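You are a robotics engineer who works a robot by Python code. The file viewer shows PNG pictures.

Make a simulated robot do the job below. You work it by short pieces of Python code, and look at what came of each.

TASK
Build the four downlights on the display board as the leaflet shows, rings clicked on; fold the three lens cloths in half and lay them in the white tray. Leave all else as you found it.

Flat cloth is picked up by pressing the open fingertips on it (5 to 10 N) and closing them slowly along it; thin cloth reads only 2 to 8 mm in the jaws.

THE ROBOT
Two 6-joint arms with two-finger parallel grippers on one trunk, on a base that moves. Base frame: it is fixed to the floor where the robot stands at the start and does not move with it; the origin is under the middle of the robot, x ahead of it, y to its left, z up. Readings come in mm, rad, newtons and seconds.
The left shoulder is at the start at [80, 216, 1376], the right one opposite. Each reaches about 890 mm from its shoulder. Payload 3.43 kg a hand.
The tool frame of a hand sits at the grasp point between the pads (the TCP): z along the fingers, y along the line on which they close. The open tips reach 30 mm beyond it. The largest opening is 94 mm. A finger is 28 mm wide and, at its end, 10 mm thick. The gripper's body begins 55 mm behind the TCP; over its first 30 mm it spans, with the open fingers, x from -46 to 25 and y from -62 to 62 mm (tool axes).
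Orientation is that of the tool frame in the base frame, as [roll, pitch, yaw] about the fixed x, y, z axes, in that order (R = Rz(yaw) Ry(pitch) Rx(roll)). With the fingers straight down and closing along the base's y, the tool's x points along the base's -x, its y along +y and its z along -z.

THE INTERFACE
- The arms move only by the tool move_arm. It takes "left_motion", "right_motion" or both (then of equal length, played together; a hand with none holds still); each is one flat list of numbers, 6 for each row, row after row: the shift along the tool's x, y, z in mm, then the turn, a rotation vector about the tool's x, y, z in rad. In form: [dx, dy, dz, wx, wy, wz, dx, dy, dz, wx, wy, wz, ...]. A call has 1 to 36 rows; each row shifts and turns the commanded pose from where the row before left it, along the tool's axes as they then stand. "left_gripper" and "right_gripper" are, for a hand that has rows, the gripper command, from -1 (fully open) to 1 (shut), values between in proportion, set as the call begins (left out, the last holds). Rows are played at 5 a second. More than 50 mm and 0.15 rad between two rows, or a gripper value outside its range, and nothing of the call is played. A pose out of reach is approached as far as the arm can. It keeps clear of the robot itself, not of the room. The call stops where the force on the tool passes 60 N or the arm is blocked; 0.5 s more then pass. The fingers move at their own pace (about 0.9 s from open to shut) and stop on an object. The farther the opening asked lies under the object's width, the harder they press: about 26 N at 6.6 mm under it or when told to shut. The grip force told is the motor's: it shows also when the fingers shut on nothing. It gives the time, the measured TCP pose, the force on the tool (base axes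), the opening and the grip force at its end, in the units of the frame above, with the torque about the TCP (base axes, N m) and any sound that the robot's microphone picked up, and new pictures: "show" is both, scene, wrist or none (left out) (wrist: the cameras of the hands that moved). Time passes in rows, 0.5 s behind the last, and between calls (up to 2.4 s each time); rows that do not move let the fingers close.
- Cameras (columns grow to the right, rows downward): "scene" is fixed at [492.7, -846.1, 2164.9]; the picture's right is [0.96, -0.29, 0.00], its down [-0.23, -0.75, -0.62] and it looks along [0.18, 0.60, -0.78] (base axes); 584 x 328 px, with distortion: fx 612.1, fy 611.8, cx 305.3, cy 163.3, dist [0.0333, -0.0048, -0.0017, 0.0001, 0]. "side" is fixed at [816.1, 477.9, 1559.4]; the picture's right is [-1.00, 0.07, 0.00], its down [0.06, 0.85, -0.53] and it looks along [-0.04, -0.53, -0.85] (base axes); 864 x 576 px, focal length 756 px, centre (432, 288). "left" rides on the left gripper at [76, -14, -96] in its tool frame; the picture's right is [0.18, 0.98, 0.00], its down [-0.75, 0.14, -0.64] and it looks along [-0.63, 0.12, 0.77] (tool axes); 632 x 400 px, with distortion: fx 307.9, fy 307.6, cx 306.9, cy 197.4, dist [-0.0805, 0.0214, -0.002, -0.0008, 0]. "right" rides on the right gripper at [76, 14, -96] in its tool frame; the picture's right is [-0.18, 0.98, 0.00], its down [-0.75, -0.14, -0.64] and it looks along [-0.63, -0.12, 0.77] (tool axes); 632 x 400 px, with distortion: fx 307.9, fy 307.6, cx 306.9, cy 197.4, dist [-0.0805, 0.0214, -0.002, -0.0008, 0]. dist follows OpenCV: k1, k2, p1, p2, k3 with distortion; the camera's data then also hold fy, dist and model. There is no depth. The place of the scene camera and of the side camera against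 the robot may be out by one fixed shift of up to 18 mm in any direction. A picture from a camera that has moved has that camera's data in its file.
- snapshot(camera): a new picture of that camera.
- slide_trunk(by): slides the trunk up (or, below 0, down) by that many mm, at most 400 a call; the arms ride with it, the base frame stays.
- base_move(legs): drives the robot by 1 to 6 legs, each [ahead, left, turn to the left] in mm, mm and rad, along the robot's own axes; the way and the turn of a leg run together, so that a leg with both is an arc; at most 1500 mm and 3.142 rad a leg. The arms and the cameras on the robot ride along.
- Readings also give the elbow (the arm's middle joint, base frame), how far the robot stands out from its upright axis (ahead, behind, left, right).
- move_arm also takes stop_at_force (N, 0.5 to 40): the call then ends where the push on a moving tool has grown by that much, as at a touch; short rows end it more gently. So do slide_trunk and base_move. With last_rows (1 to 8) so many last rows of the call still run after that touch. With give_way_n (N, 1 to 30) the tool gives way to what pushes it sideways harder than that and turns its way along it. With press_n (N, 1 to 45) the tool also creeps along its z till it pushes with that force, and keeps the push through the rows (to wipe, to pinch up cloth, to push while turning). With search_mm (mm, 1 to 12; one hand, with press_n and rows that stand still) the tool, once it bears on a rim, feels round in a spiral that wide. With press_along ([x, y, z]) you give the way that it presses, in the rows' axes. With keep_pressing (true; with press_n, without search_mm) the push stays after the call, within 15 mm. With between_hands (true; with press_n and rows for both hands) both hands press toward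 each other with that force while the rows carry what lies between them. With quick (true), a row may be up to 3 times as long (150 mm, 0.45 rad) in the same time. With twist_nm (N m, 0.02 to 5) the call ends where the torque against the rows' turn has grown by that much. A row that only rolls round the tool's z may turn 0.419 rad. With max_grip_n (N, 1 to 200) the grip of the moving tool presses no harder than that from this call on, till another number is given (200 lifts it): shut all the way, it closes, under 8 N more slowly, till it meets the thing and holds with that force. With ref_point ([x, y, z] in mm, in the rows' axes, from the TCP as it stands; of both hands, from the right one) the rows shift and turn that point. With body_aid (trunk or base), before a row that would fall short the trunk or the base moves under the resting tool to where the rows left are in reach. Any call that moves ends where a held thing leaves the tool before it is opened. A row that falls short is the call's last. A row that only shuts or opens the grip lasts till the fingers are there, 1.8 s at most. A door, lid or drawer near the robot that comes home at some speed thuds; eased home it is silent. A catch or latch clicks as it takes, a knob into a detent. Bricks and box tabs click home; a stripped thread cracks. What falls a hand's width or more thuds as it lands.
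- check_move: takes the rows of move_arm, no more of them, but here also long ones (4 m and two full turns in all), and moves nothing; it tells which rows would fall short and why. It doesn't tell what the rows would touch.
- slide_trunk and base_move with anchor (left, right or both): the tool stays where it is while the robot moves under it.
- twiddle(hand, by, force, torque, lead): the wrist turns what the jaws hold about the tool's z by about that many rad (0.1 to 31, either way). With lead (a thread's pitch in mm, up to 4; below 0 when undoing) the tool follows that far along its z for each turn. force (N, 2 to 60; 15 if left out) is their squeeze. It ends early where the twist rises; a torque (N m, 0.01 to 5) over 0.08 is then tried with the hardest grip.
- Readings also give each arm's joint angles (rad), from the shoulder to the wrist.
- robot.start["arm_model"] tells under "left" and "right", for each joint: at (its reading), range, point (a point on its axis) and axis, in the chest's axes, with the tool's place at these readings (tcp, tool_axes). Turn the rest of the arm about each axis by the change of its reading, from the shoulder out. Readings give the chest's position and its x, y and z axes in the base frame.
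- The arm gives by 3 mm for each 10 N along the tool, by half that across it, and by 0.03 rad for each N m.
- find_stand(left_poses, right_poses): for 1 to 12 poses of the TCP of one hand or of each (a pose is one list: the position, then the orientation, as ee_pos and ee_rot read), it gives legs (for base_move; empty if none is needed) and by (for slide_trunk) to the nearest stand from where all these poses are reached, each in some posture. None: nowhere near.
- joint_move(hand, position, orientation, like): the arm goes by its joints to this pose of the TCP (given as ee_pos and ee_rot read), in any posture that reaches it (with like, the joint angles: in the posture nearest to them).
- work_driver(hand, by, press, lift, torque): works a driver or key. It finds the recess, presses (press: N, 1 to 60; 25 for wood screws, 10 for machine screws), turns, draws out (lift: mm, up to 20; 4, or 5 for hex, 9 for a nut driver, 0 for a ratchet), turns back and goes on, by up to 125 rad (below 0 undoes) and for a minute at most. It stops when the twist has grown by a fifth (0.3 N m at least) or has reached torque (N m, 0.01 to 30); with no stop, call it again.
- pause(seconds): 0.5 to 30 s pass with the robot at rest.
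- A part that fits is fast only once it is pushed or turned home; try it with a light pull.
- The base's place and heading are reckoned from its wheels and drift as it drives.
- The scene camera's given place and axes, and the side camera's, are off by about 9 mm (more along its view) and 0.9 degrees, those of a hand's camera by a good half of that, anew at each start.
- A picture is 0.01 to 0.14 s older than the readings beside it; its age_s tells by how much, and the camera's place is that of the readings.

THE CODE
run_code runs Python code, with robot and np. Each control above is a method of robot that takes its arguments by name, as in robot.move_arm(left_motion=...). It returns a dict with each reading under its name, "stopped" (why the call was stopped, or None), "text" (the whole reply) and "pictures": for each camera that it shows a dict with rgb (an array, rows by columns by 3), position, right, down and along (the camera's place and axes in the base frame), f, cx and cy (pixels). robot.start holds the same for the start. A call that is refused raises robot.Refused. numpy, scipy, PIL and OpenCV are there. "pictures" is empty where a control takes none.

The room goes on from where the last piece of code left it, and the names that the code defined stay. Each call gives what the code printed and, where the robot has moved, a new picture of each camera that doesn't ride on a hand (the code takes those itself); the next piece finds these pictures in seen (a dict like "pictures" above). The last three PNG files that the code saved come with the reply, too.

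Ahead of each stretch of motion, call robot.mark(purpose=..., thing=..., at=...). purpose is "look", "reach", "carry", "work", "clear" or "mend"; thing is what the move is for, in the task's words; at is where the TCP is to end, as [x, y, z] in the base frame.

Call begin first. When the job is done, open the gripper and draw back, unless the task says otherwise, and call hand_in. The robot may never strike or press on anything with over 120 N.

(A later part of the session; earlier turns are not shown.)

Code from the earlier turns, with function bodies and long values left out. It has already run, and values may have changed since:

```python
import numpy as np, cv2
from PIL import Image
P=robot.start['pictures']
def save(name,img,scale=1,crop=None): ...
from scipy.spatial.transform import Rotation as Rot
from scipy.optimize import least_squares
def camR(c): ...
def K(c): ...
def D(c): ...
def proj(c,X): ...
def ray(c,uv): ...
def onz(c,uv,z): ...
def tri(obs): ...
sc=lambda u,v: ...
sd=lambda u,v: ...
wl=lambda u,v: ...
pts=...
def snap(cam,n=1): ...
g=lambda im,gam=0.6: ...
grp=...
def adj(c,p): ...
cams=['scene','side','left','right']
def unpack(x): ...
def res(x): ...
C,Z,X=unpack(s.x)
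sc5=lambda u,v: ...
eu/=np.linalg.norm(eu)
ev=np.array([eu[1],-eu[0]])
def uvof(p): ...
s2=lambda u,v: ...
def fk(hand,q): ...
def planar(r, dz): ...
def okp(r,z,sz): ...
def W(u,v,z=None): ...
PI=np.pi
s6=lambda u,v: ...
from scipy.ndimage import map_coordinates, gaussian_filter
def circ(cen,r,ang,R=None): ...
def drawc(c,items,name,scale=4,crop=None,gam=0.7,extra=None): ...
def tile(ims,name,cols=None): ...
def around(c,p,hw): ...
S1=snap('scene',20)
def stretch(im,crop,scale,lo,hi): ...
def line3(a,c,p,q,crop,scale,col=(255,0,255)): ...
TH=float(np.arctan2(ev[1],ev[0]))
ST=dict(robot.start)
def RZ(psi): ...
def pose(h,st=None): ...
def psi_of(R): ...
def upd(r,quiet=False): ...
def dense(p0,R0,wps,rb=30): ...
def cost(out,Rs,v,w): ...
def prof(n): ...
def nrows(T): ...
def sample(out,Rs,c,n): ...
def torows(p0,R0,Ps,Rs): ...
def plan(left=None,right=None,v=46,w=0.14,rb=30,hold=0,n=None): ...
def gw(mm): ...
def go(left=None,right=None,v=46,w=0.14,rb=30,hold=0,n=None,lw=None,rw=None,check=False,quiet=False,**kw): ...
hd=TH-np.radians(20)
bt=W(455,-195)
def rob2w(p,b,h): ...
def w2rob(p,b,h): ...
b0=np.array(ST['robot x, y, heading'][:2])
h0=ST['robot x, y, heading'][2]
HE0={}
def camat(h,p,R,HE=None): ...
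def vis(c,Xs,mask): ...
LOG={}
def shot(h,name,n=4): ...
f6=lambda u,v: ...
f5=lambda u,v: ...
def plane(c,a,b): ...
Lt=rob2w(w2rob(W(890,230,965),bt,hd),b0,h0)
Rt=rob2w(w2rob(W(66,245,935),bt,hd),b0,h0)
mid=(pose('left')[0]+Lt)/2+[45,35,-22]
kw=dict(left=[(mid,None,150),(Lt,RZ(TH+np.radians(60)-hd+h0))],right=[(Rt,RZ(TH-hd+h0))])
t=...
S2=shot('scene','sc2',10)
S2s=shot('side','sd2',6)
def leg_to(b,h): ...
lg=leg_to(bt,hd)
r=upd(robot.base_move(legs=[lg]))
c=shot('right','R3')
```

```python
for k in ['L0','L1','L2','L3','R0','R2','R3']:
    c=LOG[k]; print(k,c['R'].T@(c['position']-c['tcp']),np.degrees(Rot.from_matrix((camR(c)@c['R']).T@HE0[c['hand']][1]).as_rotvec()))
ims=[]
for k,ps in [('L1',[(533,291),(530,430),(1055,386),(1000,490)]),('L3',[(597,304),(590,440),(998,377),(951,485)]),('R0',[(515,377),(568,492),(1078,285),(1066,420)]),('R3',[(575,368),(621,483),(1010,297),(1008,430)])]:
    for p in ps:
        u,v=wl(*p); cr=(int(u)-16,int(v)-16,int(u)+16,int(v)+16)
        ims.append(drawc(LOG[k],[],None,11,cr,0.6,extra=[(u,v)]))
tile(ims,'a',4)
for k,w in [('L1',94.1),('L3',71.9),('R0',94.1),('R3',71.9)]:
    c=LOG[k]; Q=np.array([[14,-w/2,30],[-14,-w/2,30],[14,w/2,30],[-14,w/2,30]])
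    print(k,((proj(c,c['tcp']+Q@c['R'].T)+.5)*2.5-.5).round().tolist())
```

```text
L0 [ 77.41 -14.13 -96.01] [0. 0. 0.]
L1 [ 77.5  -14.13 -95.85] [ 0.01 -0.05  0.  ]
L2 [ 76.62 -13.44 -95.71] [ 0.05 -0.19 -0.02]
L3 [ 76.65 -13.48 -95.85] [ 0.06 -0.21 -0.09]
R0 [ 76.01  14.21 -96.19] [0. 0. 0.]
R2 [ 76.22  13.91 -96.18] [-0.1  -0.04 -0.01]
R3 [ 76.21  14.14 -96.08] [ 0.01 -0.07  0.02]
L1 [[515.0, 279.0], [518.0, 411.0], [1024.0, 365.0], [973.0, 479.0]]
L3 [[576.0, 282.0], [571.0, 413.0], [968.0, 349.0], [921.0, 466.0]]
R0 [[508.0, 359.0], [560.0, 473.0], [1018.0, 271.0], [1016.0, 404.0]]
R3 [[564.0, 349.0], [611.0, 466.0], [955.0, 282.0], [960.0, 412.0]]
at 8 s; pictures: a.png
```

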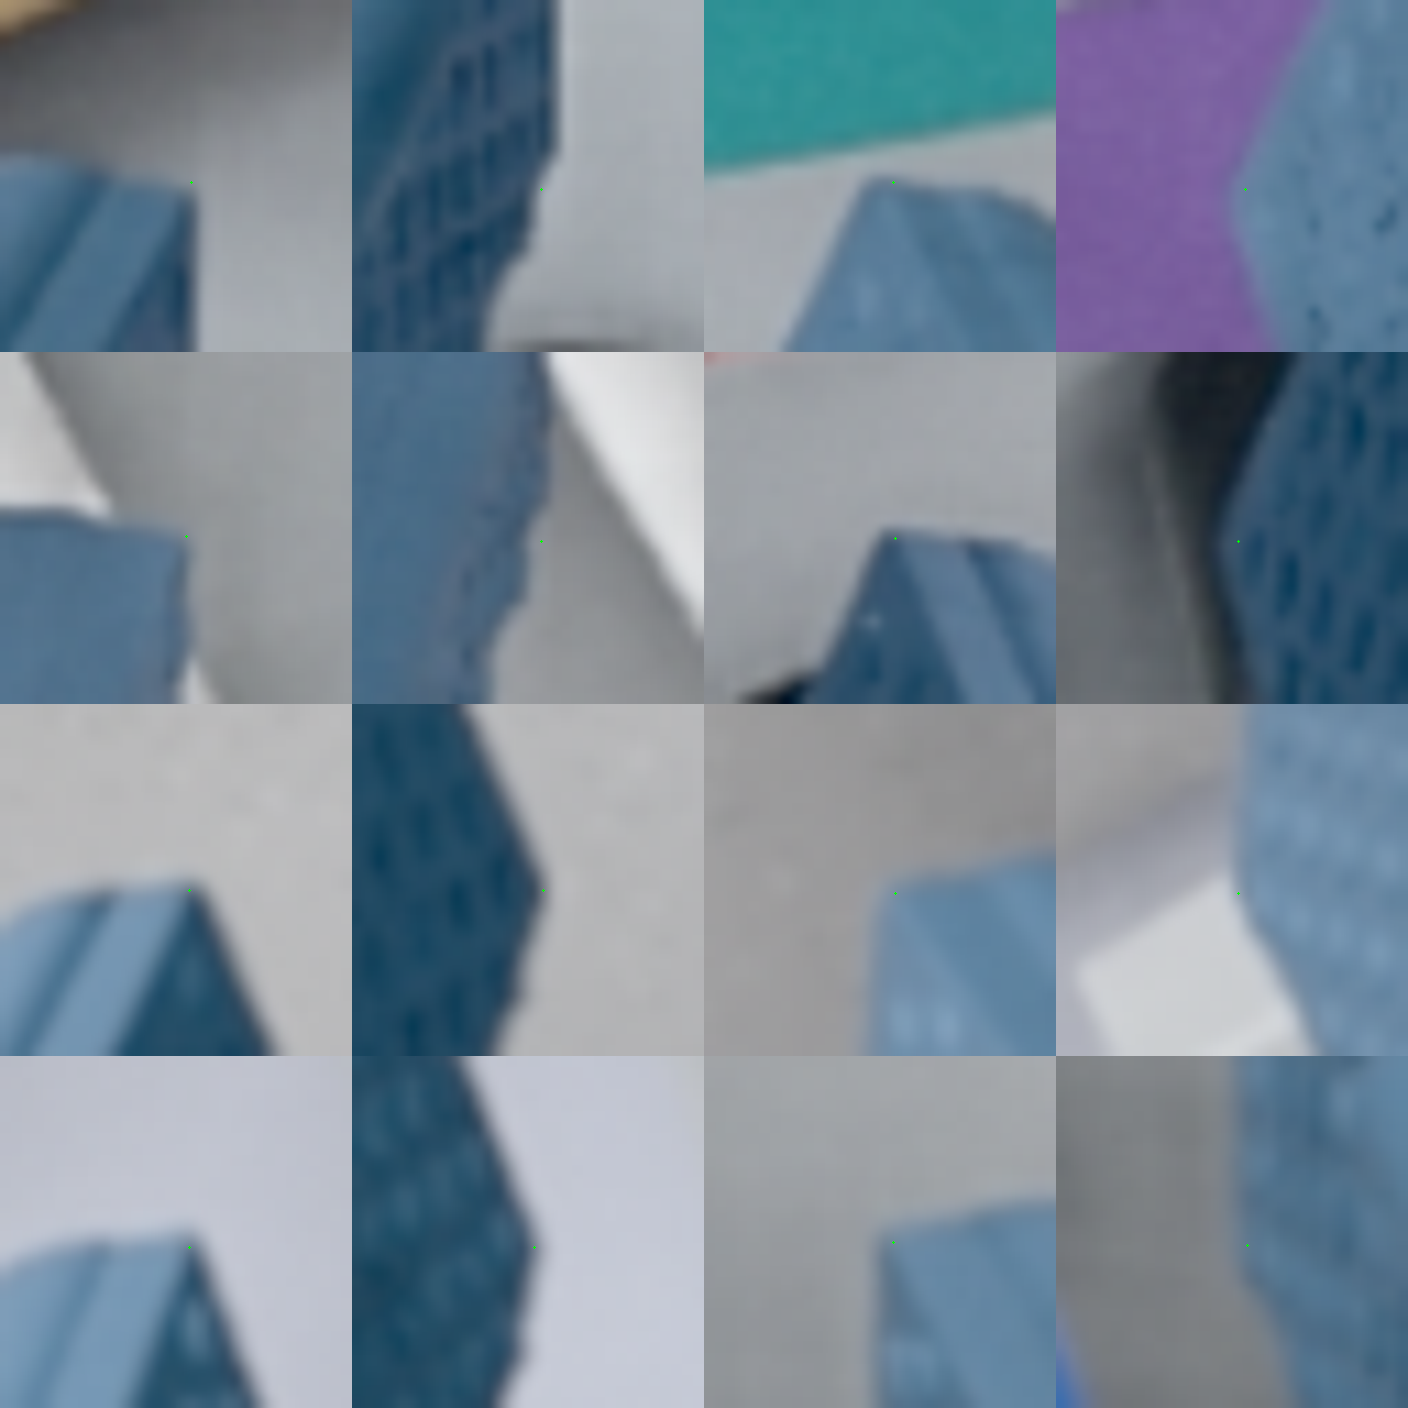

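```python
for k,f in (('L0',0),('L1',0),('L2',0),('R0',0),('R2',0),('L3',1),('R3',1)): LOG[k]['stand']=f
LOG['SC']=dict(S2,hand='scene',stand=None); LOG['SD']=dict(S2s,hand='side',stand=None)
LOG['SC0']=dict(P['scene'],rgb=S1['rgb'],hand='scene',stand=None)
CUR=1
# point observations: (picture, name, uv)
PO=[]
for k,o in pts.items():
    for cn,uv in o.items(): PO.append(({'scene':'SC0','side':'SD','left':'L0','right':'R0'}[cn],k,uv))
s6b=lambda u,v:((u+.5)/6-.5+80,(v+.5)/6-.5)
PO+=[('L1',k,wl(*p)) for k,p in dict(dW=(421,173),dK=(265,254),dGo=(131,326),orange=(683,351),purple=(793,521),tealc=(862,421),purplec=(891,461),leafc=(887,565),boardc=(594,207),boardc2=(47,464),bdot=(281,54),rW=(188,483),teal4=(1388,278),pur2=(1392,323),red4=(1459,247)).items()]
PO+=[('L0','teal4',wl(1479,340)),('L0','pur2',wl(1479,389)),('L0','red4',wl(1562,305))]
PO+=[('SC',k,s6b(*p)) for k,p in dict(teal4=(808,568),pur2=(841,536),red4=(760,546),red1=(60,550),red2=(459,316),red3=(361,804),teal1=(410,833),teal2=(751,1123),tealc=(1148,827),purplec=(1181,785),pur3=(1188,305),rGr=(356,222),rK=(133,418),hK=(259,279)).items()]
PO+=[('SC0','tabFL',sc5(78,372)),('SC0','leafBR',sc(1240,600)),('SD','teal2',(680,405.5)),('SD','rdot',sd(853,141)),('SC0','rdot',sc(957,796))]
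PO+=[('L2',k,wl(*p)) for k,p in dict(red1=(760,391),tabFL=(957,582),rK=(658,548),red2=(326,595)).items()]
PO+=[('L3',k,wl(*p)) for k,p in dict(red1=(1455,213),tabFL=(1453,490),rK=(1243,384),red2=(771,400),rGr=(830,567)).items()]
PO+=[('R2',k,wl(*p)) for k,p in dict(tablec=(717,624),rdot=(860,701),pdot=(1041,655),bdot=(1456,541)).items()]
PO+=[('R3',k,wl(*p)) for k,p in dict(hGr=(826,278),blue=(911,490),leafBR=(696,542)).items()]
grp.update(teal4='t',pur2='t',red4='t',red1='t',red2='t',red3='t',teal1='t',teal2='t',pur3='t',rGr='r',rK='r',hK='h',tabFL='T',tablec='T',leafBR='f',rdot='b')
FO=[('left',94.1,(1,-1),wl(534,292)),('left',94.1,(-1,-1),wl(534,423)),('left',94.1,(1,1),wl(1050,385)),('left',94.1,(-1,1),wl(996,494)),
('left',71.9,(1,-1),wl(597,304)),('left',71.9,(1,1),wl(995,375)),('left',71.9,(-1,1),wl(947,486)),
('right',94.1,(1,-1),wl(517,375)),('right',94.1,(-1,-1),wl(569,492)),('right',94.1,(1,1),wl(1075,284)),('right',94.1,(-1,1),wl(1066,422)),
('right',71.9,(1,-1),wl(576,365)),('right',71.9,(-1,-1),wl(622,483)),('right',71.9,(1,1),wl(1007,295)),('right',71.9,(-1,1),wl(1008,435))]
HEm={h:(np.mean([LOG[k]['R'].T@(LOG[k]['position']-LOG[k]['tcp']) for k in ks],0),HE0[h][1]) for h,ks in(('left',['L0','L2']),('right',['R0','R2']))}
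def adjc(c,p):   # correction in the camera's own axes
    M=camR(c); c2=dict(c); c2['position']=np.array(c['position'])+M.T@p[:3]
    c2['right'],c2['down'],c2['along']=Rot.from_rotvec(p[3:6]).as_matrix()@M; return c2
def drift(c,d,about=(342,80)):
    R=Rot.from_euler('z',d[2]).as_matrix(); a=np.r_[about,0]; c2=dict(c)
    c2['position']=a+R@(c['position']-a)+[d[0],d[1],0]; c2['right'],c2['down'],c2['along']=camR(c)@R.T; return c2
PAR={'cam_'+k:np.zeros(6) for k in cams}; PAR['drift0']=np.zeros(3); PAR['fing']=np.array([14,0,30.])
for gg in set(grp.values()): PAR['z_'+gg]=np.array([Z.get(gg,808.)])
pn=sorted(set(o[1] for o in PO))
for k in pn:
    o=[o for o in PO if o[1]==k][0]; PAR['p_'+k]=onz(LOG[o[0]],o[2],PAR['z_'+grp[k]][0])[:2]
def calc(c,Q=None):
    Q=Q or PAR; c2=adjc(c,Q['cam_'+c['hand']])
    if c.get('stand',CUR) not in(None,CUR): c2=drift(c2,Q['drift%d'%c['stand']])
    return c2
def solve(PAR,resf,keys=None,**kw):
    keys=keys or list(PAR); idx=np.cumsum([0]+[len(PAR[k]) for k in keys])
    def un(x):
        Q=dict(PAR); Q.update({k:x[idx[i]:idx[i+1]] for i,k in enumerate(keys)}); return Q
    s=least_squares(lambda x:resf(un(x)),np.concatenate([PAR[k] for k in keys]),loss='soft_l1',x_scale='jac',**kw)
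    sd_=np.sqrt(np.diag(np.linalg.pinv(s.jac.T@s.jac)))
    return un(s.x),{k:sd_[idx[i]:idx[i+1]] for i,k in enumerate(keys)},s
def priors(Q):
    r=[]
    for k in cams: r+=list(Q['cam_'+k]/([12,12,18,.011,.011,.011] if k in('scene','side') else [4,4,9,.007,.007,.007]))
    r+=list(Q['drift0']/[6,6,.01])+list((Q['fing']-[14,0,30])/[.4,.5,.4])
    for h,w,(sx,sy),uv in FO:
        c=adjc(camat(h,np.zeros(3),np.eye(3),HEm),Q['cam_'+h]); f=Q['fing']
        r+=list((proj(c,[sx*f[0],sy*(w/2+f[1]),f[2]])[0]-uv)/0.6)
    return r
def res1(Q):
    r=priors(Q); cc={k:calc(LOG[k],Q) for k in set(o[0] for o in PO)}
    for pic,k,uv in PO: r+=list((proj(cc[pic],np.r_[Q['p_'+k],Q['z_'+grp[k]]])[0]-uv)/(0.5 if pic[0]=='S' else 0.8))
    return np.array(r)
PAR,SDV,s=solve(PAR,res1)
def showpar(keys):
    for k in keys:
        m=np.array([1,1,1,57.3,57.3,57.3]) if k.startswith('cam') else (np.array([1,1,57.3]) if k.startswith('drift') else 1)
        print(k,PAR[k]*m,'+-',SDV[k]*m if k in SDV else '')
showpar([k for k in PAR if not k.startswith('p_')])
r=res1(PAR); n0=len(priors(PAR)); print(np.array(priors(PAR)).round(1))
for o,e in zip(PO,r[n0:].reshape(-1,2)):
    if np.abs(e).max()>2: print(o[:2],e)
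for k in pn: print(k,PAR['p_'+k],uvof(PAR['p_'+k]))
```

```text
cam_scene [ 0.21 11.12 18.36 -0.07 -0.2   0.71] +- [5.8  7.07 5.3  0.24 0.19 0.12]
cam_side [ 6.97  8.87 12.54 -0.21 -0.09 -0.21] +- [4.77 4.22 2.29 0.28 0.31 0.18]
cam_left [-4.33 -3.32 -0.03  0.06 -0.03  0.49] +- [0.4  0.56 1.53 0.18 0.14 0.1 ]
cam_right [-4.4  -3.49  9.46 -0.36  0.28  0.43] +- [0.61 0.65 1.46 0.24 0.22 0.12]
drift0 [ 2.09 -2.4  -0.04] +- [1.03 0.88 0.08]
fing [13.72  0.84 29.94] +- [0.17 0.44 0.41]
z_b [820.42] +- [1.74]
z_T [799.16] +- [1.92]
z_t [800.59] +- [1.77]
z_d [829.58] +- [1.78]
z_f [803.01] +- [2.49]
z_r [812.94] +- [1.95]
z_h [840.64] +- [1.9]
z_l [837.53] +- [1.76]
[ 0.   0.9  1.  -0.1 -0.3  1.1  0.6  0.7  0.7 -0.3 -0.1 -0.3 -1.1 -0.8 -0.   0.1 -0.1  1.2 -1.1 -0.9  1.1 -0.9  0.7  1.1  0.3 -0.4 -0.1 -0.7  1.7 -0.2 -0.1
  1.1 -0.3 -0.9  0.  -0.3  0.2 -0.1  0.4  0.3  0.2 -0.3 -0.3  0.  -0.4 -0.3  0.2  0.7  0.3  0.2  0.2  0.3 -0.  -0.4  0.6  1.6 -0.  -0.2 -1.5 -2.7]
('L0', 'purple') [-0.85  2.15]
('SC0', 'tablec') [-0.09  2.75]
('SC0', 'boardc') [ 0.84 -2.69]
('L1', 'orange') [-0.27 -2.18]
('SC0', 'leafBR') [ 0.21 -2.36]
bdot [616.27  52.85] [283.36  34.06]
blue [978.24  33.62] [ 82.84 336.04]
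boardc [652.22 167.07] [363.47 123.07]
boardc2 [ 838.19 -113.99] [ 26.89 140.4 ]
dGo [735.29 -30.08] [151.46  94.43]
dGr [779.03 -97.55] [71.12 97.81]
dK [691.06  36.69] [231.44  90.27]
dW [647.18 103.37] [311.17  86.36]
hGo [829.64 145.95] [255.11 265.15]
hGr [922.22 -18.83] [ 66.15 261.13]
hK [378.46 768.88] [1020.89  193.16]
hW [930.66  91.64] [157.   324.54]
leafBR [1054.74  -16.07] [  1.17 376.67]
leafc [838.72 343.67] [420.78 373.45]
orange [698.23 209.15] [376.33 184.09]
pdot [704.18 -80.65] [123.72  41.93]
pur2 [639.22 537.64] [689.22 300.21]
pur3 [858.48 661.83] [684.74 552.15]
purple [785.28 274.21] [388.11 292.13]
purplec [765.64 323.83] [440.83 300.43]
rGo [763.1   93.56] [243.81 181.21]
rGr [432.18 834.83] [1050.39  272.94]
rK [301.02 709.01] [1008.69   96.03]
rW [844.86 -44.75] [ 83.14 181.34]
rdot [ 748.48 -147.52] [43.61 46.1 ]
red [803.68  29.75] [168.22 183.73]
red1 [256.01 634.7 ] [967.56  19.5 ]
red2 [475.18 760.02] [964.11 271.95]
red3 [380.65 419.54] [718.92  17.5 ]
red4 [599.37 541.64] [712.92 267.92]
tabFL [158.55 743.09] [1110.44   -9.35]
tablec [ 733.7  -214.12] [-6.24 -0.47]
teal1 [400.84 394.52] [687.11  22.18]
teal2 [524.43 179.12] [438.79  19.14]
teal4 [619.45 519.5 ] [683.64 273.96]
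tealc [743.54 302.06] [433.31 270.33]
at 8 s; pictures: none, as the robot has not moved
```

```python
ims=[]
for pic,k,hw in [('R3','hGr',55),('R3','blue',40),('R3','hGo',60),('L3','rK',38),('L3','rGr',30),('R2','dW',32)]:
    c=calc(LOG[pic]); p=np.r_[PAR['p_'+k],PAR['z_'+grp[k]]]
    ims.append(drawc(c,[],None,280/hw,around(c,p-[0,0,{'h':16,'l':16,'r':7,'d':4}[grp[k]]],hw),0.45 if k=='rK' else 0.7))
tile(ims,'a',3)
```

```text
at 8 s; pictures: a.png
```

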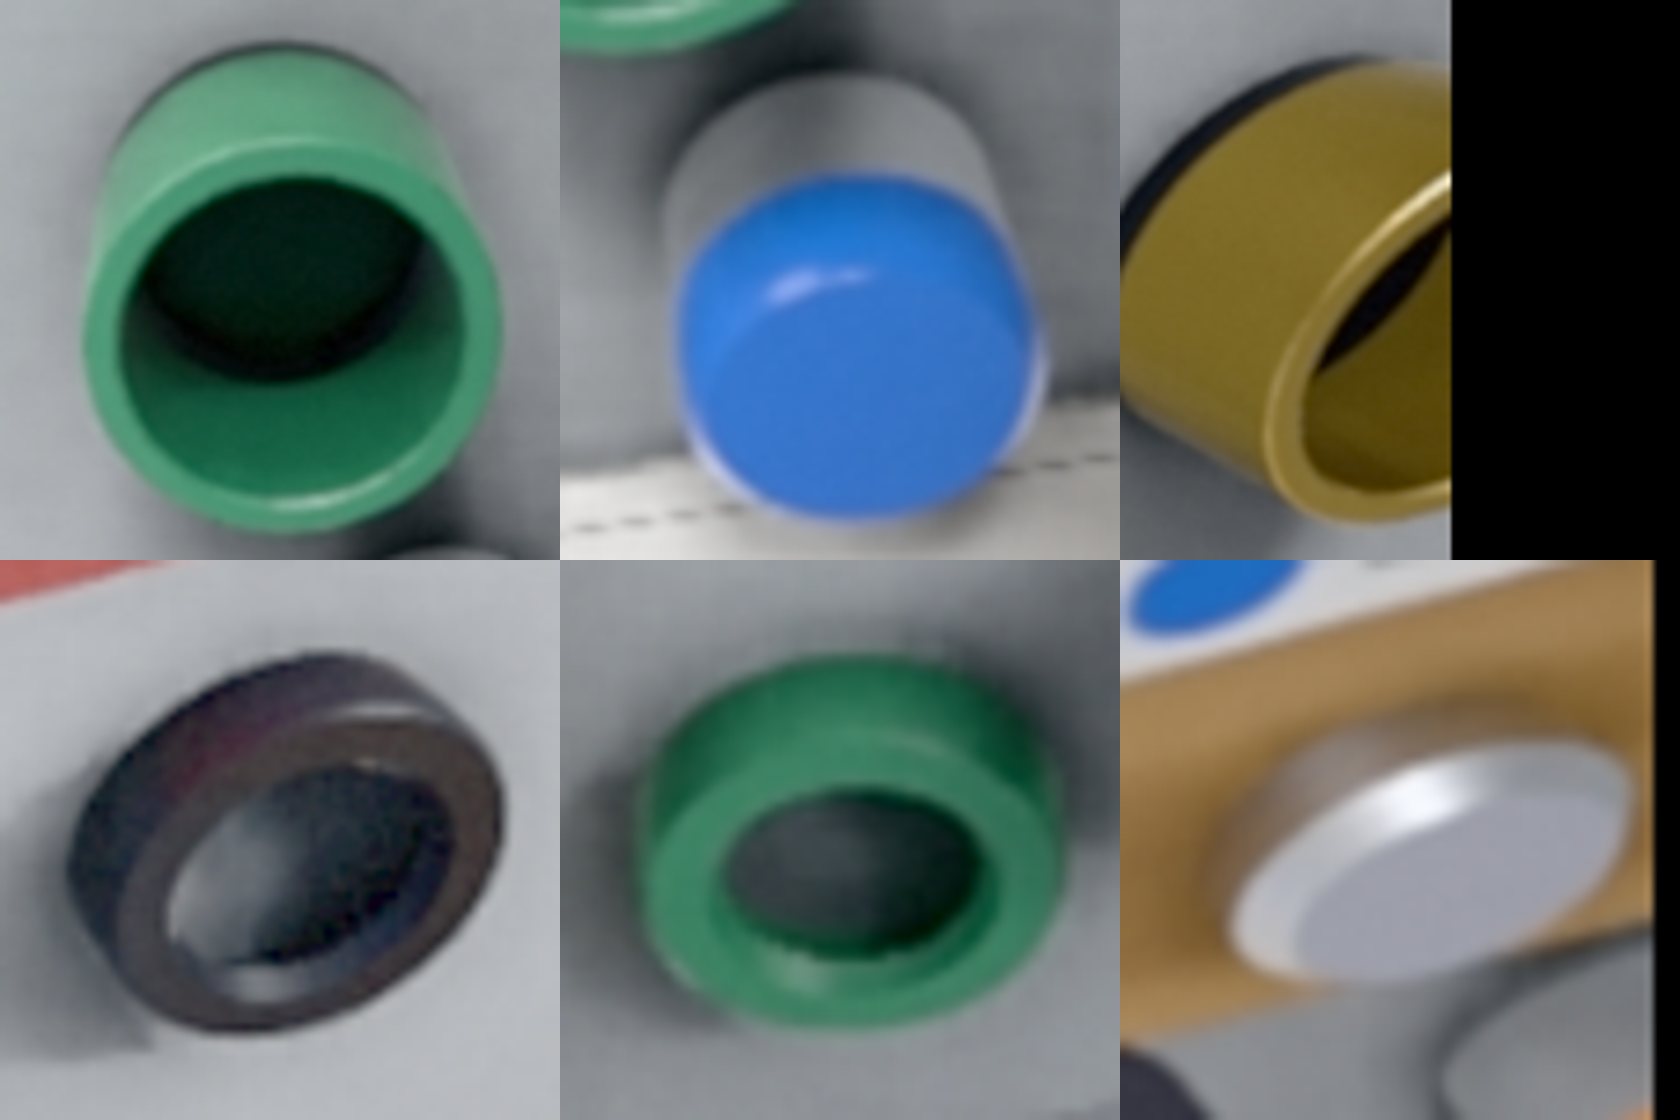

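```python
BODY={'left':np.array([(300,640),(1330,750),(1445,965),(1420,1000),(110,1000),(195,910),(170,875)])/2.5,'right':np.array([(230,790),(1440,668),(1580,850),(1580,1000),(115,1000)])/2.5}
def gmask(c):
    m=np.zeros(c['rgb'].shape[:2],np.uint8); h=c['hand']
    if h in BODY:
        cv2.fillPoly(m,[BODY[h].astype(np.int32)],1); w=c.get('w',94.1)
        cc=adjc(camat(h,np.zeros(3),np.eye(3),HEm),PAR['cam_'+h])
        for s_ in(-1,1):
            for (xr,t,z0,z1) in((14,11,0,30),(15,19,-40,10),(18,22,-60,-36)):
                Q=np.array([[x,s_*(w/2+y),z] for x in(-xr,xr) for y in(0,t) for z in(z0,z1)])
                cv2.fillConvexPoly(m,cv2.convexHull(proj(cc,Q).astype(np.float32)).astype(np.int32),1)
        m=cv2.dilate(m,np.ones((7,7),np.uint8))
    m[:4]=1;m[-4:]=1;m[:,:4]=1;m[:,-4:]=1
    return m
PAR.update(dim_h=np.array([25.9,21.6,41,4.]),dim_l=np.array([21,38.,20]),dim_r=np.array([26.,17,15]),dim_d=np.array([21,17.8,10,3.]))
def feats(t,Q):
    if t=='h': Ro,Ri,H,hf=Q['dim_h']; return [(Ro-1,H-1,1,'far'),(Ri+.7,H-.7,-.7,'near_in'),(Ri+.4,H-.3,0,'far_in'),(Ro,hf,0,'near'),(Ro-.7,.7,.7,'near'),(Ro,(hf+1,H-2),0,'side')]
    if t=='l': R,H,hc=Q['dim_l']; return [(R-2,H-2,2,'far'),(R,hc,0,'near'),(R-1.5,1.5,1.5,'near'),(R,(3,H-3),0,'side')]
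    if t=='r': R,Ri,H=Q['dim_r']; return [(R-1,H-1,1,'far'),(Ri+.7,H-.7,-.7,'near_in'),(R-.7,.7,.7,'near'),(R,(2,H-2),0,'side')]
    if t=='d': R,Rt,H,ch=Q['dim_d']; return [(Rt,H,0,'full_d'),(R,H-ch,0,'near_d')]
def height(t,Q=None): return (Q or PAR)['dim_'+t][{'h':2,'l':1,'r':2,'d':2}[t]]
def fpts(c,base,f,ph,zf=None,Rm=None):
    # 3D points on a feature; ph angles, zf fractions along a side
    rc,zc,rho,arc=f
    z=zc[0]+(zc[1]-zc[0])*zf if arc=='side' else np.full(len(ph),zc)
    L=np.c_[rc*np.cos(ph),rc*np.sin(ph),z]
    return np.array(base)+(L if Rm is None else L@Rm.T)
def samples(c,base,t,Q,skip=(),step=2.0):
    out=[]; d=c['position']-base; dh=np.hypot(*d[:2]); pc=np.arctan2(d[1],d[0]); px=c['f']/np.linalg.norm(d)
    for i,f in enumerate(feats(t,Q)):
        if i in skip: continue
        rc,zc,rho,arc=f; k=rc/dh
        if arc=='side':
            if k>.9: continue
            n=max(3,int((zc[1]-zc[0])*px*dh/np.linalg.norm(d)/step)); a=np.arccos(k)
            ph=np.r_[[pc+a]*n,[pc-a]*n]; zf=np.r_[np.linspace(0,1,n),np.linspace(0,1,n)]
            Pp=fpts(c,base,f,ph,zf); uv=proj(c,Pp); tg=proj(c,Pp+[0,0,.1])-uv
        else:
            ph=np.linspace(0,2*PI,max(16,int(2*PI*rc*px/step)),endpoint=False); cs=np.cos(ph-pc)
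            ok={'far':cs<k-.1,'near':cs>k+.15,'near_in':cs>k+.1,'far_in':cs<k-.1,'near_d':cs>(k-.2),'full_d':(cs>-.1)|(dh>0.95*d[2]),'full':cs>-2}[arc]
            ph=ph[ok]; zf=np.zeros(len(ph))
            if len(ph)==0: continue
            Pp=fpts(c,base,f,ph); uv=proj(c,Pp); tg=proj(c,fpts(c,base,f,ph+.01))-uv
        nr=np.c_[tg[:,1],-tg[:,0]]; nr/=np.linalg.norm(nr,axis=1)[:,None]
        o=proj(c,Pp+.1*np.c_[np.cos(ph),np.sin(ph),0*ph])-uv; nr*=np.sign((nr*o).sum(1))[:,None]
        uv=uv+nr*(rho*c['f']/((Pp-c['position'])@c['along']))[:,None]
        out.append(dict(i=i,ph=ph,zf=zf,uv=uv,n=nr,P=Pp))
    return out
def occluded(c,Pp,occ):
    bad=np.zeros(len(Pp),bool)
    for (x,y,r_,z0,z1) in occ:
        for z in np.linspace(z0,z1,9):
            t=(z-Pp[:,2])/(c['position'][2]-Pp[:,2]); q=Pp+(c['position']-Pp)*t[:,None]
            bad|=(t>0)&(np.hypot(q[:,0]-x,q[:,1]-y)<r_+2.5)
    return bad
def prep(c):
    if '_im' not in c:
        c['_im']=gaussian_filter(255*(np.clip(c['rgb'],0,255)/255.)**0.75,(.6,.6,0)); c['_mask']=gmask(c)
    return c['_im'],c['_mask']
def profile(im,uv,nr,w):
    s_=np.arange(-w-1,w+1.01,.25); p=uv[:,None,:]+nr[:,None,:]*s_[None,:,None]
    v=np.stack([map_coordinates(im[...,k],[p[...,1],p[...,0]],order=1,mode='nearest') for k in range(3)],-1)
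    dv=v[:,4:]-v[:,:-4]; lum=dv.mean(-1,keepdims=True)
    return s_[2:-2],np.sqrt((lum[...,0]**2)*3+2.5*((dv-lum)**2).sum(-1))
def edges(c0,c,base,t,w,occ=(),skip=(),Q=None,thr=7):
    im,m=prep(c0); out=[]
    for S in samples(c,base,t,Q or PAR,skip):
        uv=S['uv']; iu=np.round(uv).astype(int); ok=(iu[:,0]>=0)&(iu[:,1]>=0)&(iu[:,0]<m.shape[1])&(iu[:,1]<m.shape[0])
        ok[ok]=m[iu[ok,1],iu[ok,0]]==0; ok&=~occluded(c,S['P'],occ)
        if ok.sum()<3: continue
        S={k:(v[ok] if k!='i' else v) for k,v in S.items()}
        s_,G=profile(im,S['uv'],S['n'],w); Gw=G*np.exp(-.5*(s_/(w*1.0))**2); j=Gw.argmax(1); ar=np.arange(len(j))
        for _ in range(4):
            jj=np.clip(j,1,len(s_)-2); j=np.where(G[ar,jj+1]>G[ar,jj],jj+1,np.where(G[ar,jj-1]>G[ar,jj],jj-1,jj))
        ok=(j>1)&(j<len(s_)-2)&(G[ar,j]>thr); jj=np.clip(j,2,len(s_)-3)
        a,b,cc=G[ar,jj-2],G[ar,jj],G[ar,jj+2]; off=s_[jj]+.5*np.clip(.5*(a-cc)/np.minimum(a-2*b+cc,-1e-6),-1,1)
        S['e']=S['uv']+S['n']*off[:,None]; S['g']=G[ar,j]; S['off']=off
        if ok.sum()>=3: out.append({k:(v[ok] if k!='i' else v) for k,v in S.items()})
    return out
def eres(c,base,t,E,Q,Rm=None):
    F=feats(t,Q); r=[]
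    for S in E:
        f=F[S['i']]; Pp=fpts(c,base,f,S['ph'],S['zf'],Rm)
        r.append((((proj(c,Pp)-S['e'])*S['n']).sum(1)+f[2]*c['f']/((Pp-c['position'])@c['along']))*np.minimum(1,S['g']/25))
    return np.concatenate(r) if r else np.zeros(0)
OBJ={k:grp[k] for k in ['dW','dK','dGo','dGr','hW','hK','hGo','hGr','blue','orange','purple','red','rW','rK','rGo','rGr']}
def basez(k,Q): return Q['z_b'][0] if OBJ[k]=='d' else Q['z_T'][0]
def bs(k,Q=None): Q=Q or PAR; return np.r_[Q['p_'+k],basez(k,Q)]
def occs(names): return [(*PAR['p_'+k],PAR['dim_'+OBJ[k]][0],basez(k,PAR),basez(k,PAR)+height(OBJ[k])) for k in names]
EP=['SC','SD','L0','L1','L2','L3','R0','R2','R3']
VIS={k:list(OBJ) for k in EP}
for k in EP:
    if k[0]!='S': PAR['n_'+k]=np.zeros(6)
def calp(k,Q=None):
    Q=Q or PAR; c=calc(LOG[k],Q)
    return adjc(c,Q['n_'+k]) if 'n_'+k in Q else c
def inview(c,p):
    d=p-c['position']; 
    return d@c['along']>0.6*np.linalg.norm(d)
EO={}
def collect(pics,w):
    for pic in pics:
        c=calp(pic)
        for k in VIS[pic]:
            EO.pop((pic,k),None)
            if not inview(c,bs(k)): continue
            E=edges(LOG[pic],c,bs(k),OBJ[k],w,occs([j for j in VIS[pic] if j!=k]),skip=((1,2,3) if k=='hK' else ()))
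            if sum(len(S['ph']) for S in E)>=15: EO[(pic,k)]=E
PO2=[o for o in PO if o[1] not in OBJ]
def res2(Q):
    r=priors(Q); cc={k:calp(k,Q) for k in set(o[0] for o in PO2)|set(o[0] for o in EO)}
    for k in Q:
        if k.startswith('n_'): r+=list(Q[k]/[.4,.4,.4,.001,.001,.001])
    r+=[(Q['z_t'][0]-Q['z_T'][0]-1.5)/1]
    r=[np.array(r)]
    for pic,k,uv in PO2: r.append((proj(cc[pic],np.r_[Q['p_'+k],Q['z_'+grp[k]]])[0]-uv)/(0.7 if pic[0]=='S' else 1.0))
    for (pic,k),E in EO.items(): r.append(eres(cc[pic],bs(k,Q),OBJ[k],E,Q)/(1.0 if pic!='SC' else 1.5))
    return np.concatenate(r)
import time
for k in('z_d','z_r','z_h','z_l'): PAR.pop(k,None)
for w in(2.5,1.5):
    t0=time.time(); collect(EP,w); PAR,SDV,s=solve(PAR,res2,max_nfev=6); print(time.time()-t0,len(s.fun),np.std(s.fun))
showpar([k for k in PAR if not k.startswith(('p_','n_'))])
def showfit(lst,name,cols=5,size=320):
    ims=[]
    for pic,k in lst:
        c=calp(pic); b=bs(k); hw=int(38*c['f']/((b+[0,0,20]-c['position'])@c['along'])); cr=around(c,b+[0,0,height(OBJ[k])/2],hw); sc_=size/2/hw
        im=drawc(c,[],None,sc_,cr,0.7)
        for S in samples(c,b,OBJ[k],PAR):
            for p in S['uv']: cv2.circle(im,tuple(np.round((p-cr[:2]+.5)*sc_-.5).astype(int).tolist()),1,(255,0,255),-1)
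        cv2.putText(im,pic+' '+k,(3,14),0,.5,(255,255,0)); ims.append(im)
    tile(ims,name,cols)
showfit([k for k in EO if k[0] in('R3','L3','L0','R2')]+[k for k in EO if k[0]=='SD'],'a',6,280)
```

```text
17.76962924003601 3533 0.6738188170629553
20.564363956451416 3697 0.43626874898546536
cam_scene [ 3.72 -3.   16.41  0.34 -0.11  0.65] +- [5.2  6.19 4.15 0.21 0.17 0.11]
cam_side [ 1.61  6.15  9.6   0.01 -0.36 -0.09] +- [2.16 2.12 1.68 0.13 0.14 0.09]
cam_left [-4.58 -3.48 -0.47  0.14 -0.11  0.48] +- [0.29 0.46 1.55 0.11 0.1  0.08]
cam_right [-4.71 -3.94  9.15 -0.16  0.17  0.36] +- [0.35 0.47 1.51 0.14 0.12 0.07]
drift0 [ 2.89 -1.82  0.02] +- [0.8  0.74 0.08]
fing [13.77  0.94 29.95] +- [0.17 0.46 0.4 ]
z_b [821.31] +- [1.57]
z_T [800.16] +- [1.57]
z_t [801.51] +- [1.65]
z_f [802.7] +- [2.65]
dim_h [25.9  21.08 40.78  0.99] +- [0.09 0.07 0.24 0.26]
dim_l [19.9  37.6  22.47] +- [0.08 0.31 0.27]
dim_r [25.66 16.91 14.46] +- [0.13 0.18 0.36]
dim_d [20.75 17.15 11.94  4.41] +- [0.1  0.08 0.47 0.2 ]
at 8 s; pictures: a.png
```

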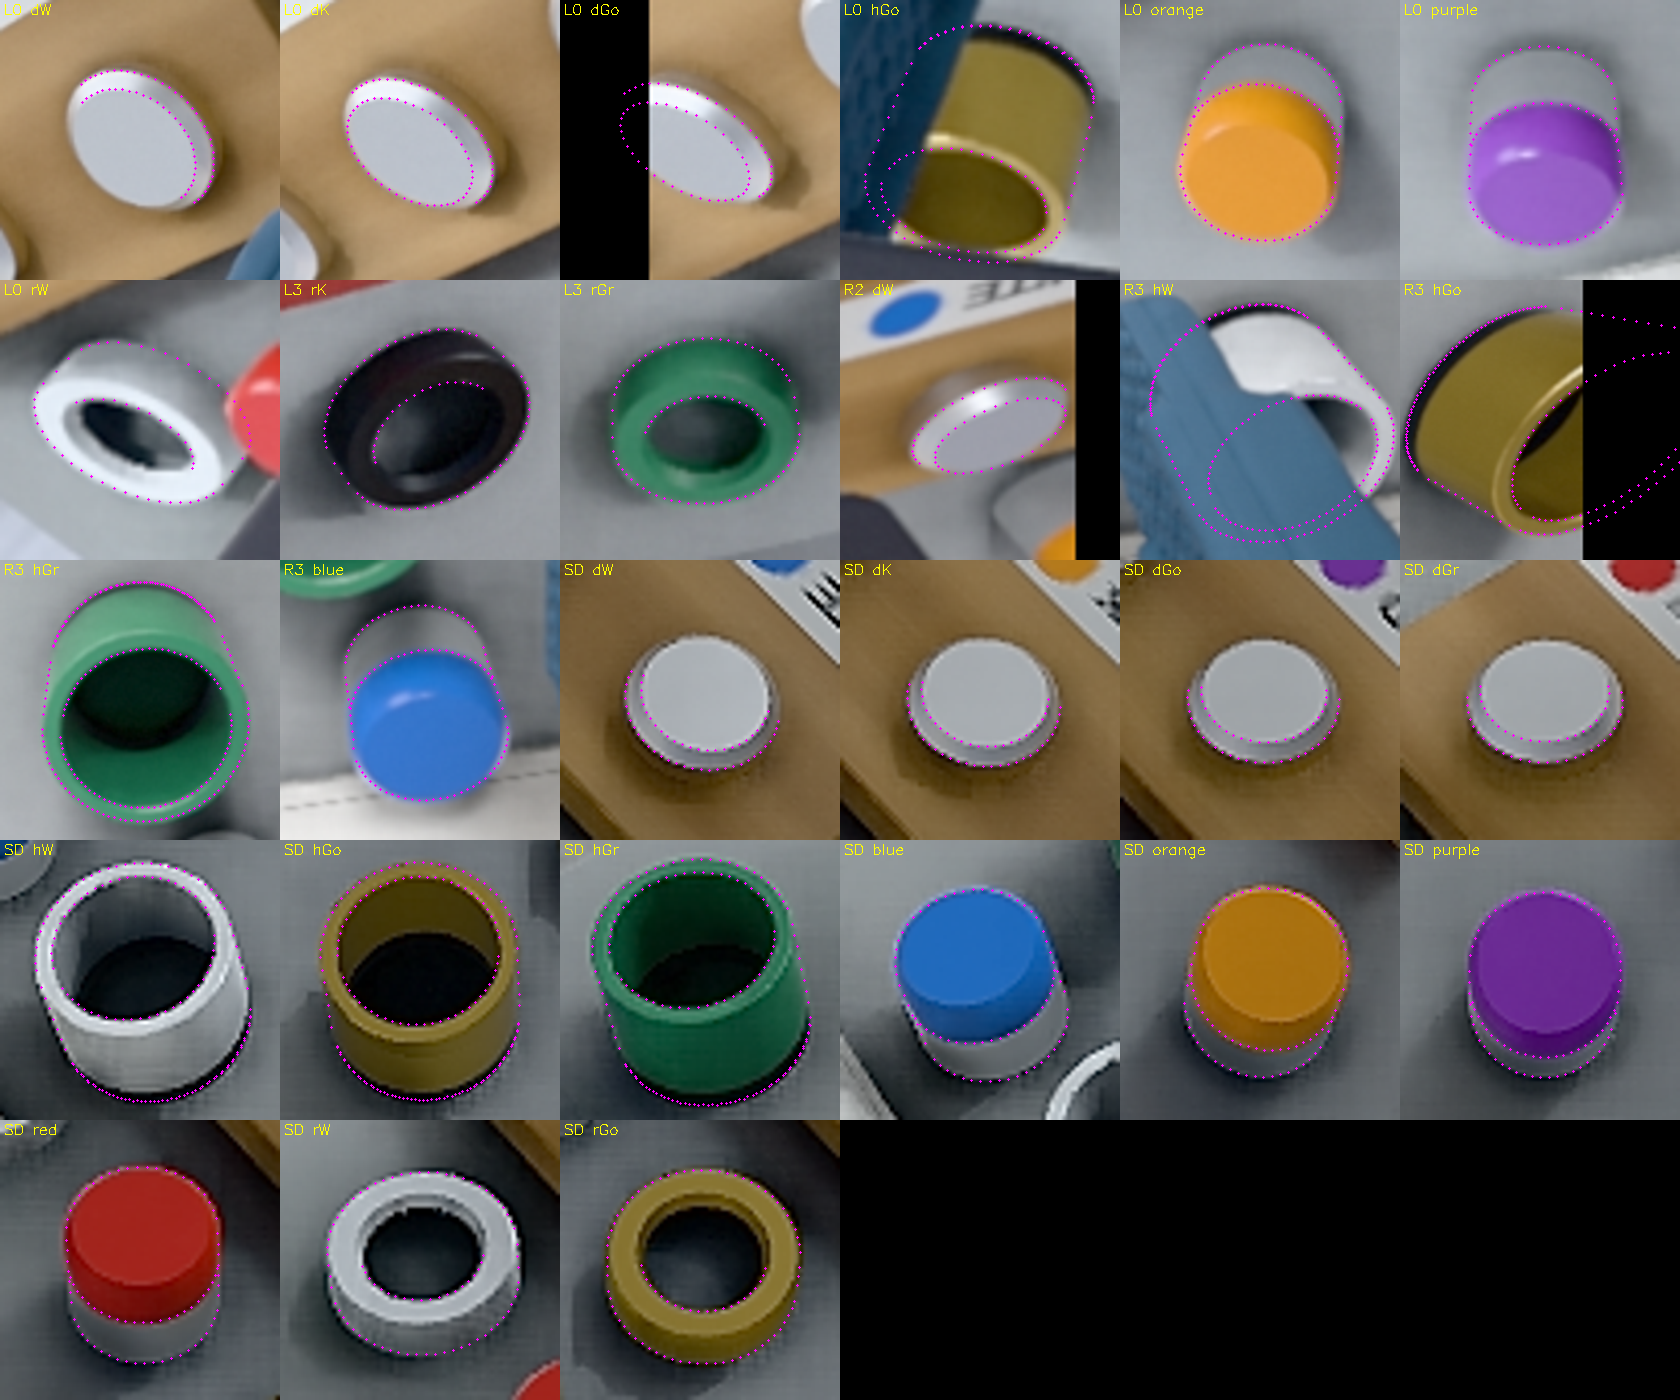

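```python
PAR['dim_h'][3]=5.0
collect(EP,1.5); PAR,SDV,s=solve(PAR,res2,max_nfev=4); showpar(['dim_h','z_T','z_b','p_hGr','p_dGr'])
NAME={'hGr':'green housing','hGo':'gold housing','hK':'black housing','hW':'white housing','red':'red lamp','purple':'purple lamp','orange':'orange lamp','blue':'blue lamp','rGr':'green ring','rGo':'gold ring','rK':'black ring','rW':'white ring'}
def mark(p,t,at): robot.mark(purpose=p,thing=NAME.get(t,t),at=[round(float(x),1) for x in at])
def grip(h,mm,rows=1,**kw):
    return upd(robot.move_arm(**{h+'_motion':[0.]*6*rows,h+'_gripper':gw(mm)},**kw))
tgt=np.r_[PAR['p_hGr'],PAR['z_T'][0]+44]
mark('reach','hGr',tgt)
go(right=[(tgt+[0,0,45],RZ(TH)),(tgt,RZ(TH))],v=32); print(tgt)
grip('right',0)
c=shot('right','R4'); c['stand']=1
save('a',g(c['rgb'],.8),2.5)
```

```text
dim_h [26.07 21.07 40.65  6.38] +- [0.09 0.07 0.23 0.21]
z_T [800.31] +- [1.57]
z_b [821.58] +- [1.57]
p_hGr [923.93 -18.14] +- [0.93 0.56]
p_dGr [780.57 -94.18] +- [0.94 0.68]
t=9.2 stopped=None
 left: [487.5 673.5 964.9] uv=[883.33 238.59] psi=90.3 tilt=0.3 F=[1.8, 0.0, 1.2] w=71.9 g=0.0
 right: [923.6 -18.8 844.3] uv=[ 65.47 262.34] psi=30.7 tilt=0.2 F=[-2.3, -0.2, 1.3] w=71.9 g=0.0
  right joints allow a turn about the tool's z of: [3.316, -2.618]
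  chest z 1436.3
[923.93 -18.14 844.31]
t=10.6 stopped=None
 left: [487.4 673.5 964.9] uv=[883.38 238.5 ] psi=90.3 tilt=0.3 F=[1.8, 0.0, 1.1] w=71.9 g=0.0
 right: [922.9 -18.8 844.9] uv=[ 65.83 261.73] psi=30.7 tilt=0.3 F=[-2.1, 0.0, 1.9] w=50.8 g=26.4
  right joints allow a turn about the tool's z of: [3.316, -2.618]
  chest z 1436.3
at 11 s; pictures: scene, side, a.png
```

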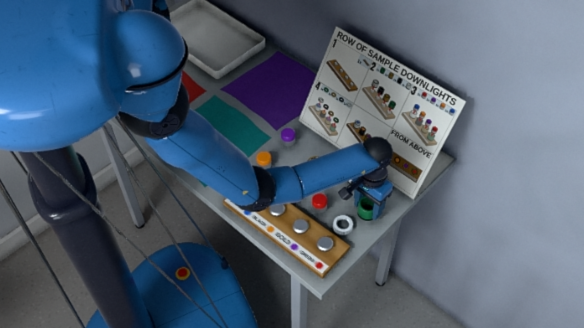

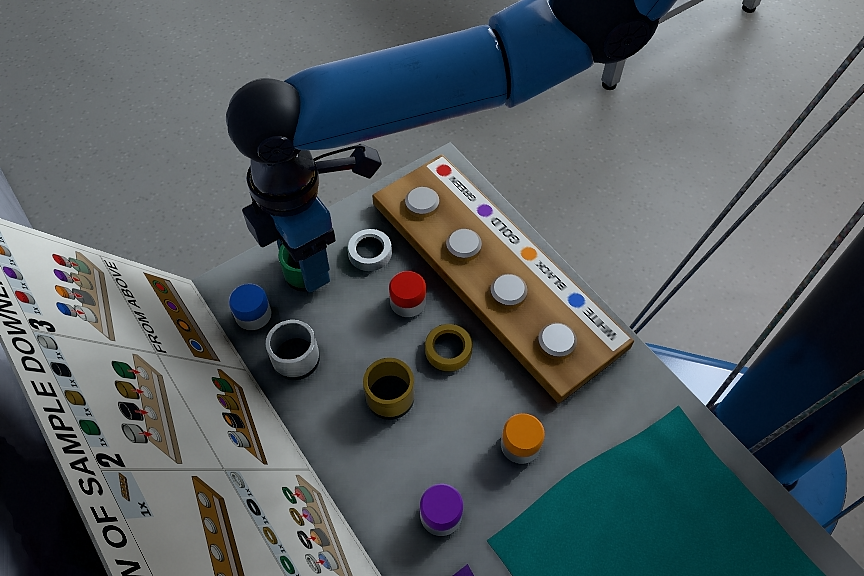

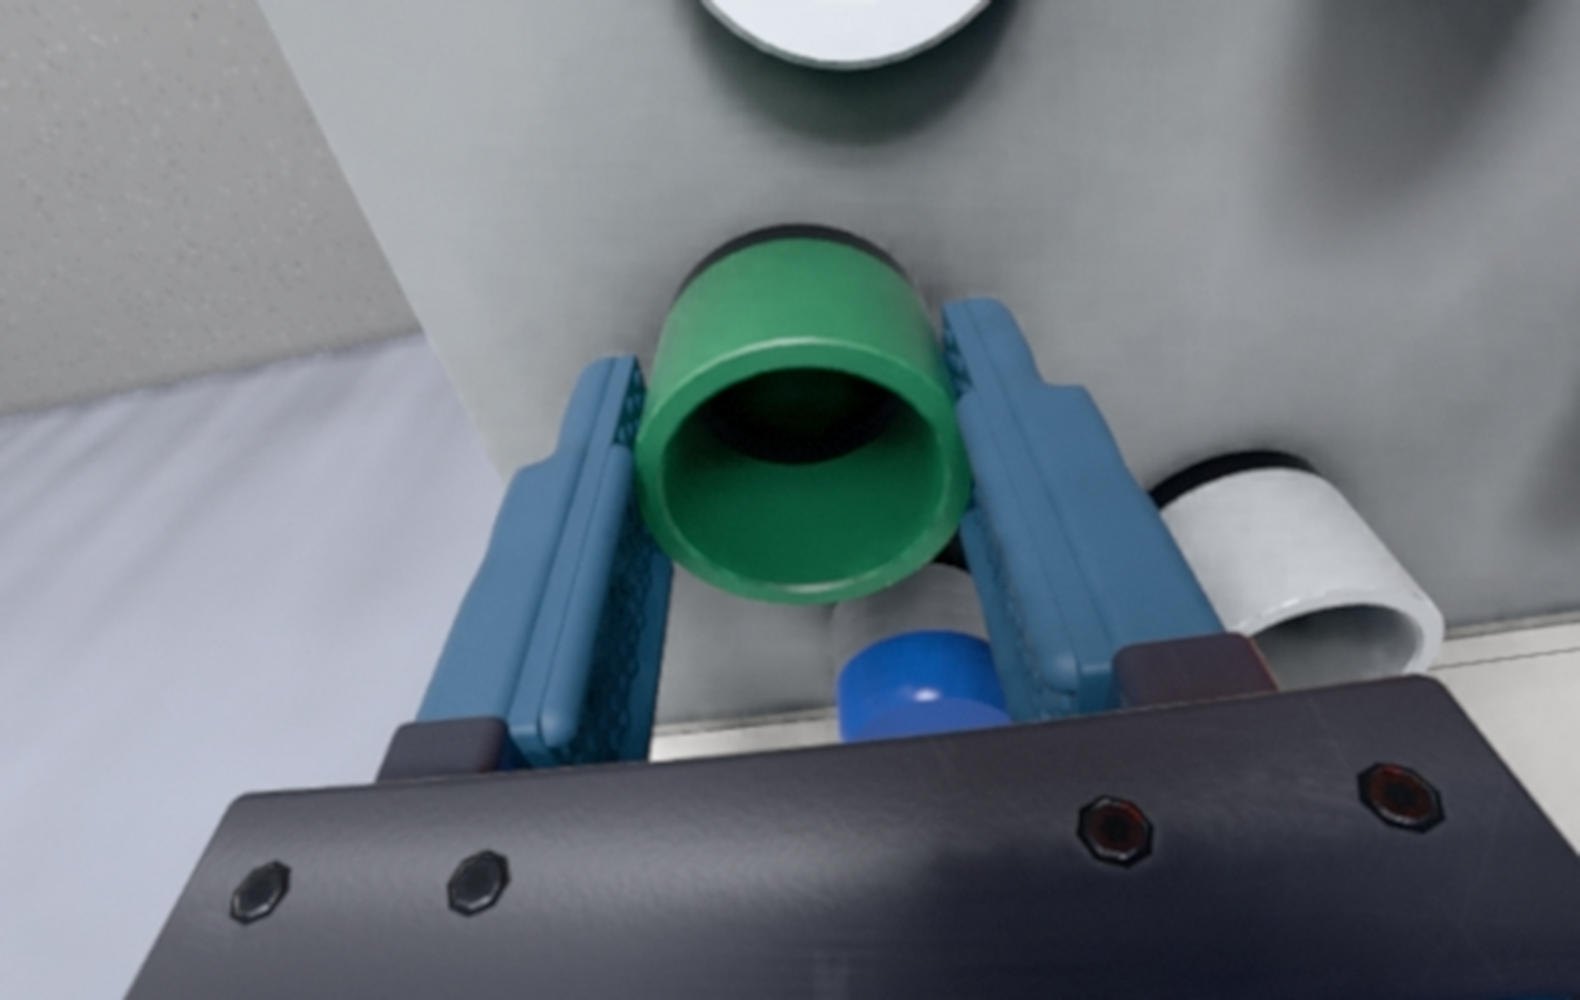

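```python
def fit1(pic,t,b0,free='xy',occ=(),skip=(),ws=(5,3,1.5,1.5),c=None):
    c=c or calc(LOG[pic]); b=np.array(b0,float); ax=[ 'xyz'.index(a) for a in free]
    for w in ws:
        E=edges(LOG[pic],c,b,t,w,occ,skip)
        def f(x):
            bb=b.copy(); bb[ax]=x; return eres(c,bb,t,E,PAR)
        if not E: return b,None,0
        s=least_squares(f,b[ax],loss='soft_l1',f_scale=.5); b[ax]=s.x
    return b,round(float(np.sqrt(np.mean(s.fun**2))),2),len(s.fun)
def view(pic,items,name=None,scale=4,crop=None,gam=.7,c=None):
    c=c or calc(LOG[pic])
    if crop is None:
        uv=np.vstack([S['uv'] for t,b in items for S in samples(c,np.array(b),t,PAR)]); lo=uv.min(0)-20; hi=uv.max(0)+20
        crop=(int(lo[0]),int(lo[1]),int(hi[0]),int(hi[1])); scale=min(8,800/max(hi-lo))
    im=drawc(c,[],None,scale,crop,gam)
    for t,b in items:
        for S in samples(c,np.array(b),t,PAR,step=3):
            for p in S['uv']: cv2.circle(im,tuple(np.round((p-crop[:2]+.5)*scale-.5).astype(int).tolist()),1,(255,0,255),-1)
    if name: Image.fromarray(im).save(name+'.png')
    return im
def intool(pic,b): c=LOG[pic]; return c['R'].T@(np.array(b)-c['tcp'])
def shot1(h,name,n=4):
    c=shot(h,name,n); c['stand']=CUR if h in('left','right') else None; c['hand']=h; return c
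for fr in('xy','xyz'):
    b,e,n=fit1('R4','h',bs('hGr'),fr); print(fr,b,e,n,intool('R4',b))
b,e,n=fit1('R4','h',bs('hGr'),'xy'); OFF=intool('R4',b); i1=view('R4',[('h',b)])
V=lambda du,dv,dz:np.r_[du*eu+dv*ev,dz]
R=RZ(TH); seat=bs('dGr')-R@OFF
p=pose('right')[0]; hov=seat+V(0,25,35)
mark('carry','hGr',seat)
go(right=[(np.r_[p[:2],hov[2]],R,35),(hov,R)],v=42)
shot1('right','R5'); shot1('side','S5')
c=LOG['R5']; bh,e,n=fit1('R5','h',c['tcp']+c['R']@OFF,'xyz'); print('held',bh,e,n,intool('R5',bh))
o=[(bh[0],bh[1],26,bh[2],bh[2]+41)]
for k in('dGr','dGo'):
    for fr in('xy','xyz'):
        bd,e,n=fit1('R5','d',bs(k),fr,o); print(k,fr,bd,bd-bs(k),e,n)
i2=view('R5',[('h',bh),('d',bs('dGr')),('d',bs('dGo'))]); tile([i1,i2],'a')
```

```text
xy [922.83 -18.76 800.31] 0.48 279 [ 0.26  0.14 44.59]
xyz [922.72 -18.8  800.53] 0.47 278 [ 0.38  0.17 44.37]
t=12.4 stopped=None
 left: [487.5 673.5 965. ] uv=[883.33 238.59] psi=90.3 tilt=0.3 F=[1.2, -0.3, 0.7] w=71.9 g=0.0
 right: [802.5 -81.7 901.8] uv=[ 72.84 126.07] psi=30.7 tilt=0.2 F=[0.9, 0.3, -1.2] w=50.8 g=25.9
  right joints allow a turn about the tool's z of: [3.316, -2.443]
  chest z 1436.3
held [802.08 -81.74 857.29] 0.41 273 [ 0.29  0.01 44.51]
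dGr xy [780.59 -94.3  821.58] [ 0.02 -0.13  0.  ] 0.29 101
dGr xyz [780.64 -94.27 821.21] [ 0.07 -0.09 -0.37] 0.3 99
dGo xy [736.51 -27.55 821.58] [ 0.04 -0.05  0.  ] 0.23 58
dGo xyz [736.32 -28.35 823.48] [-0.15 -0.85  1.9 ] 0.22 59
at 12 s; pictures: scene, side, a.png
```

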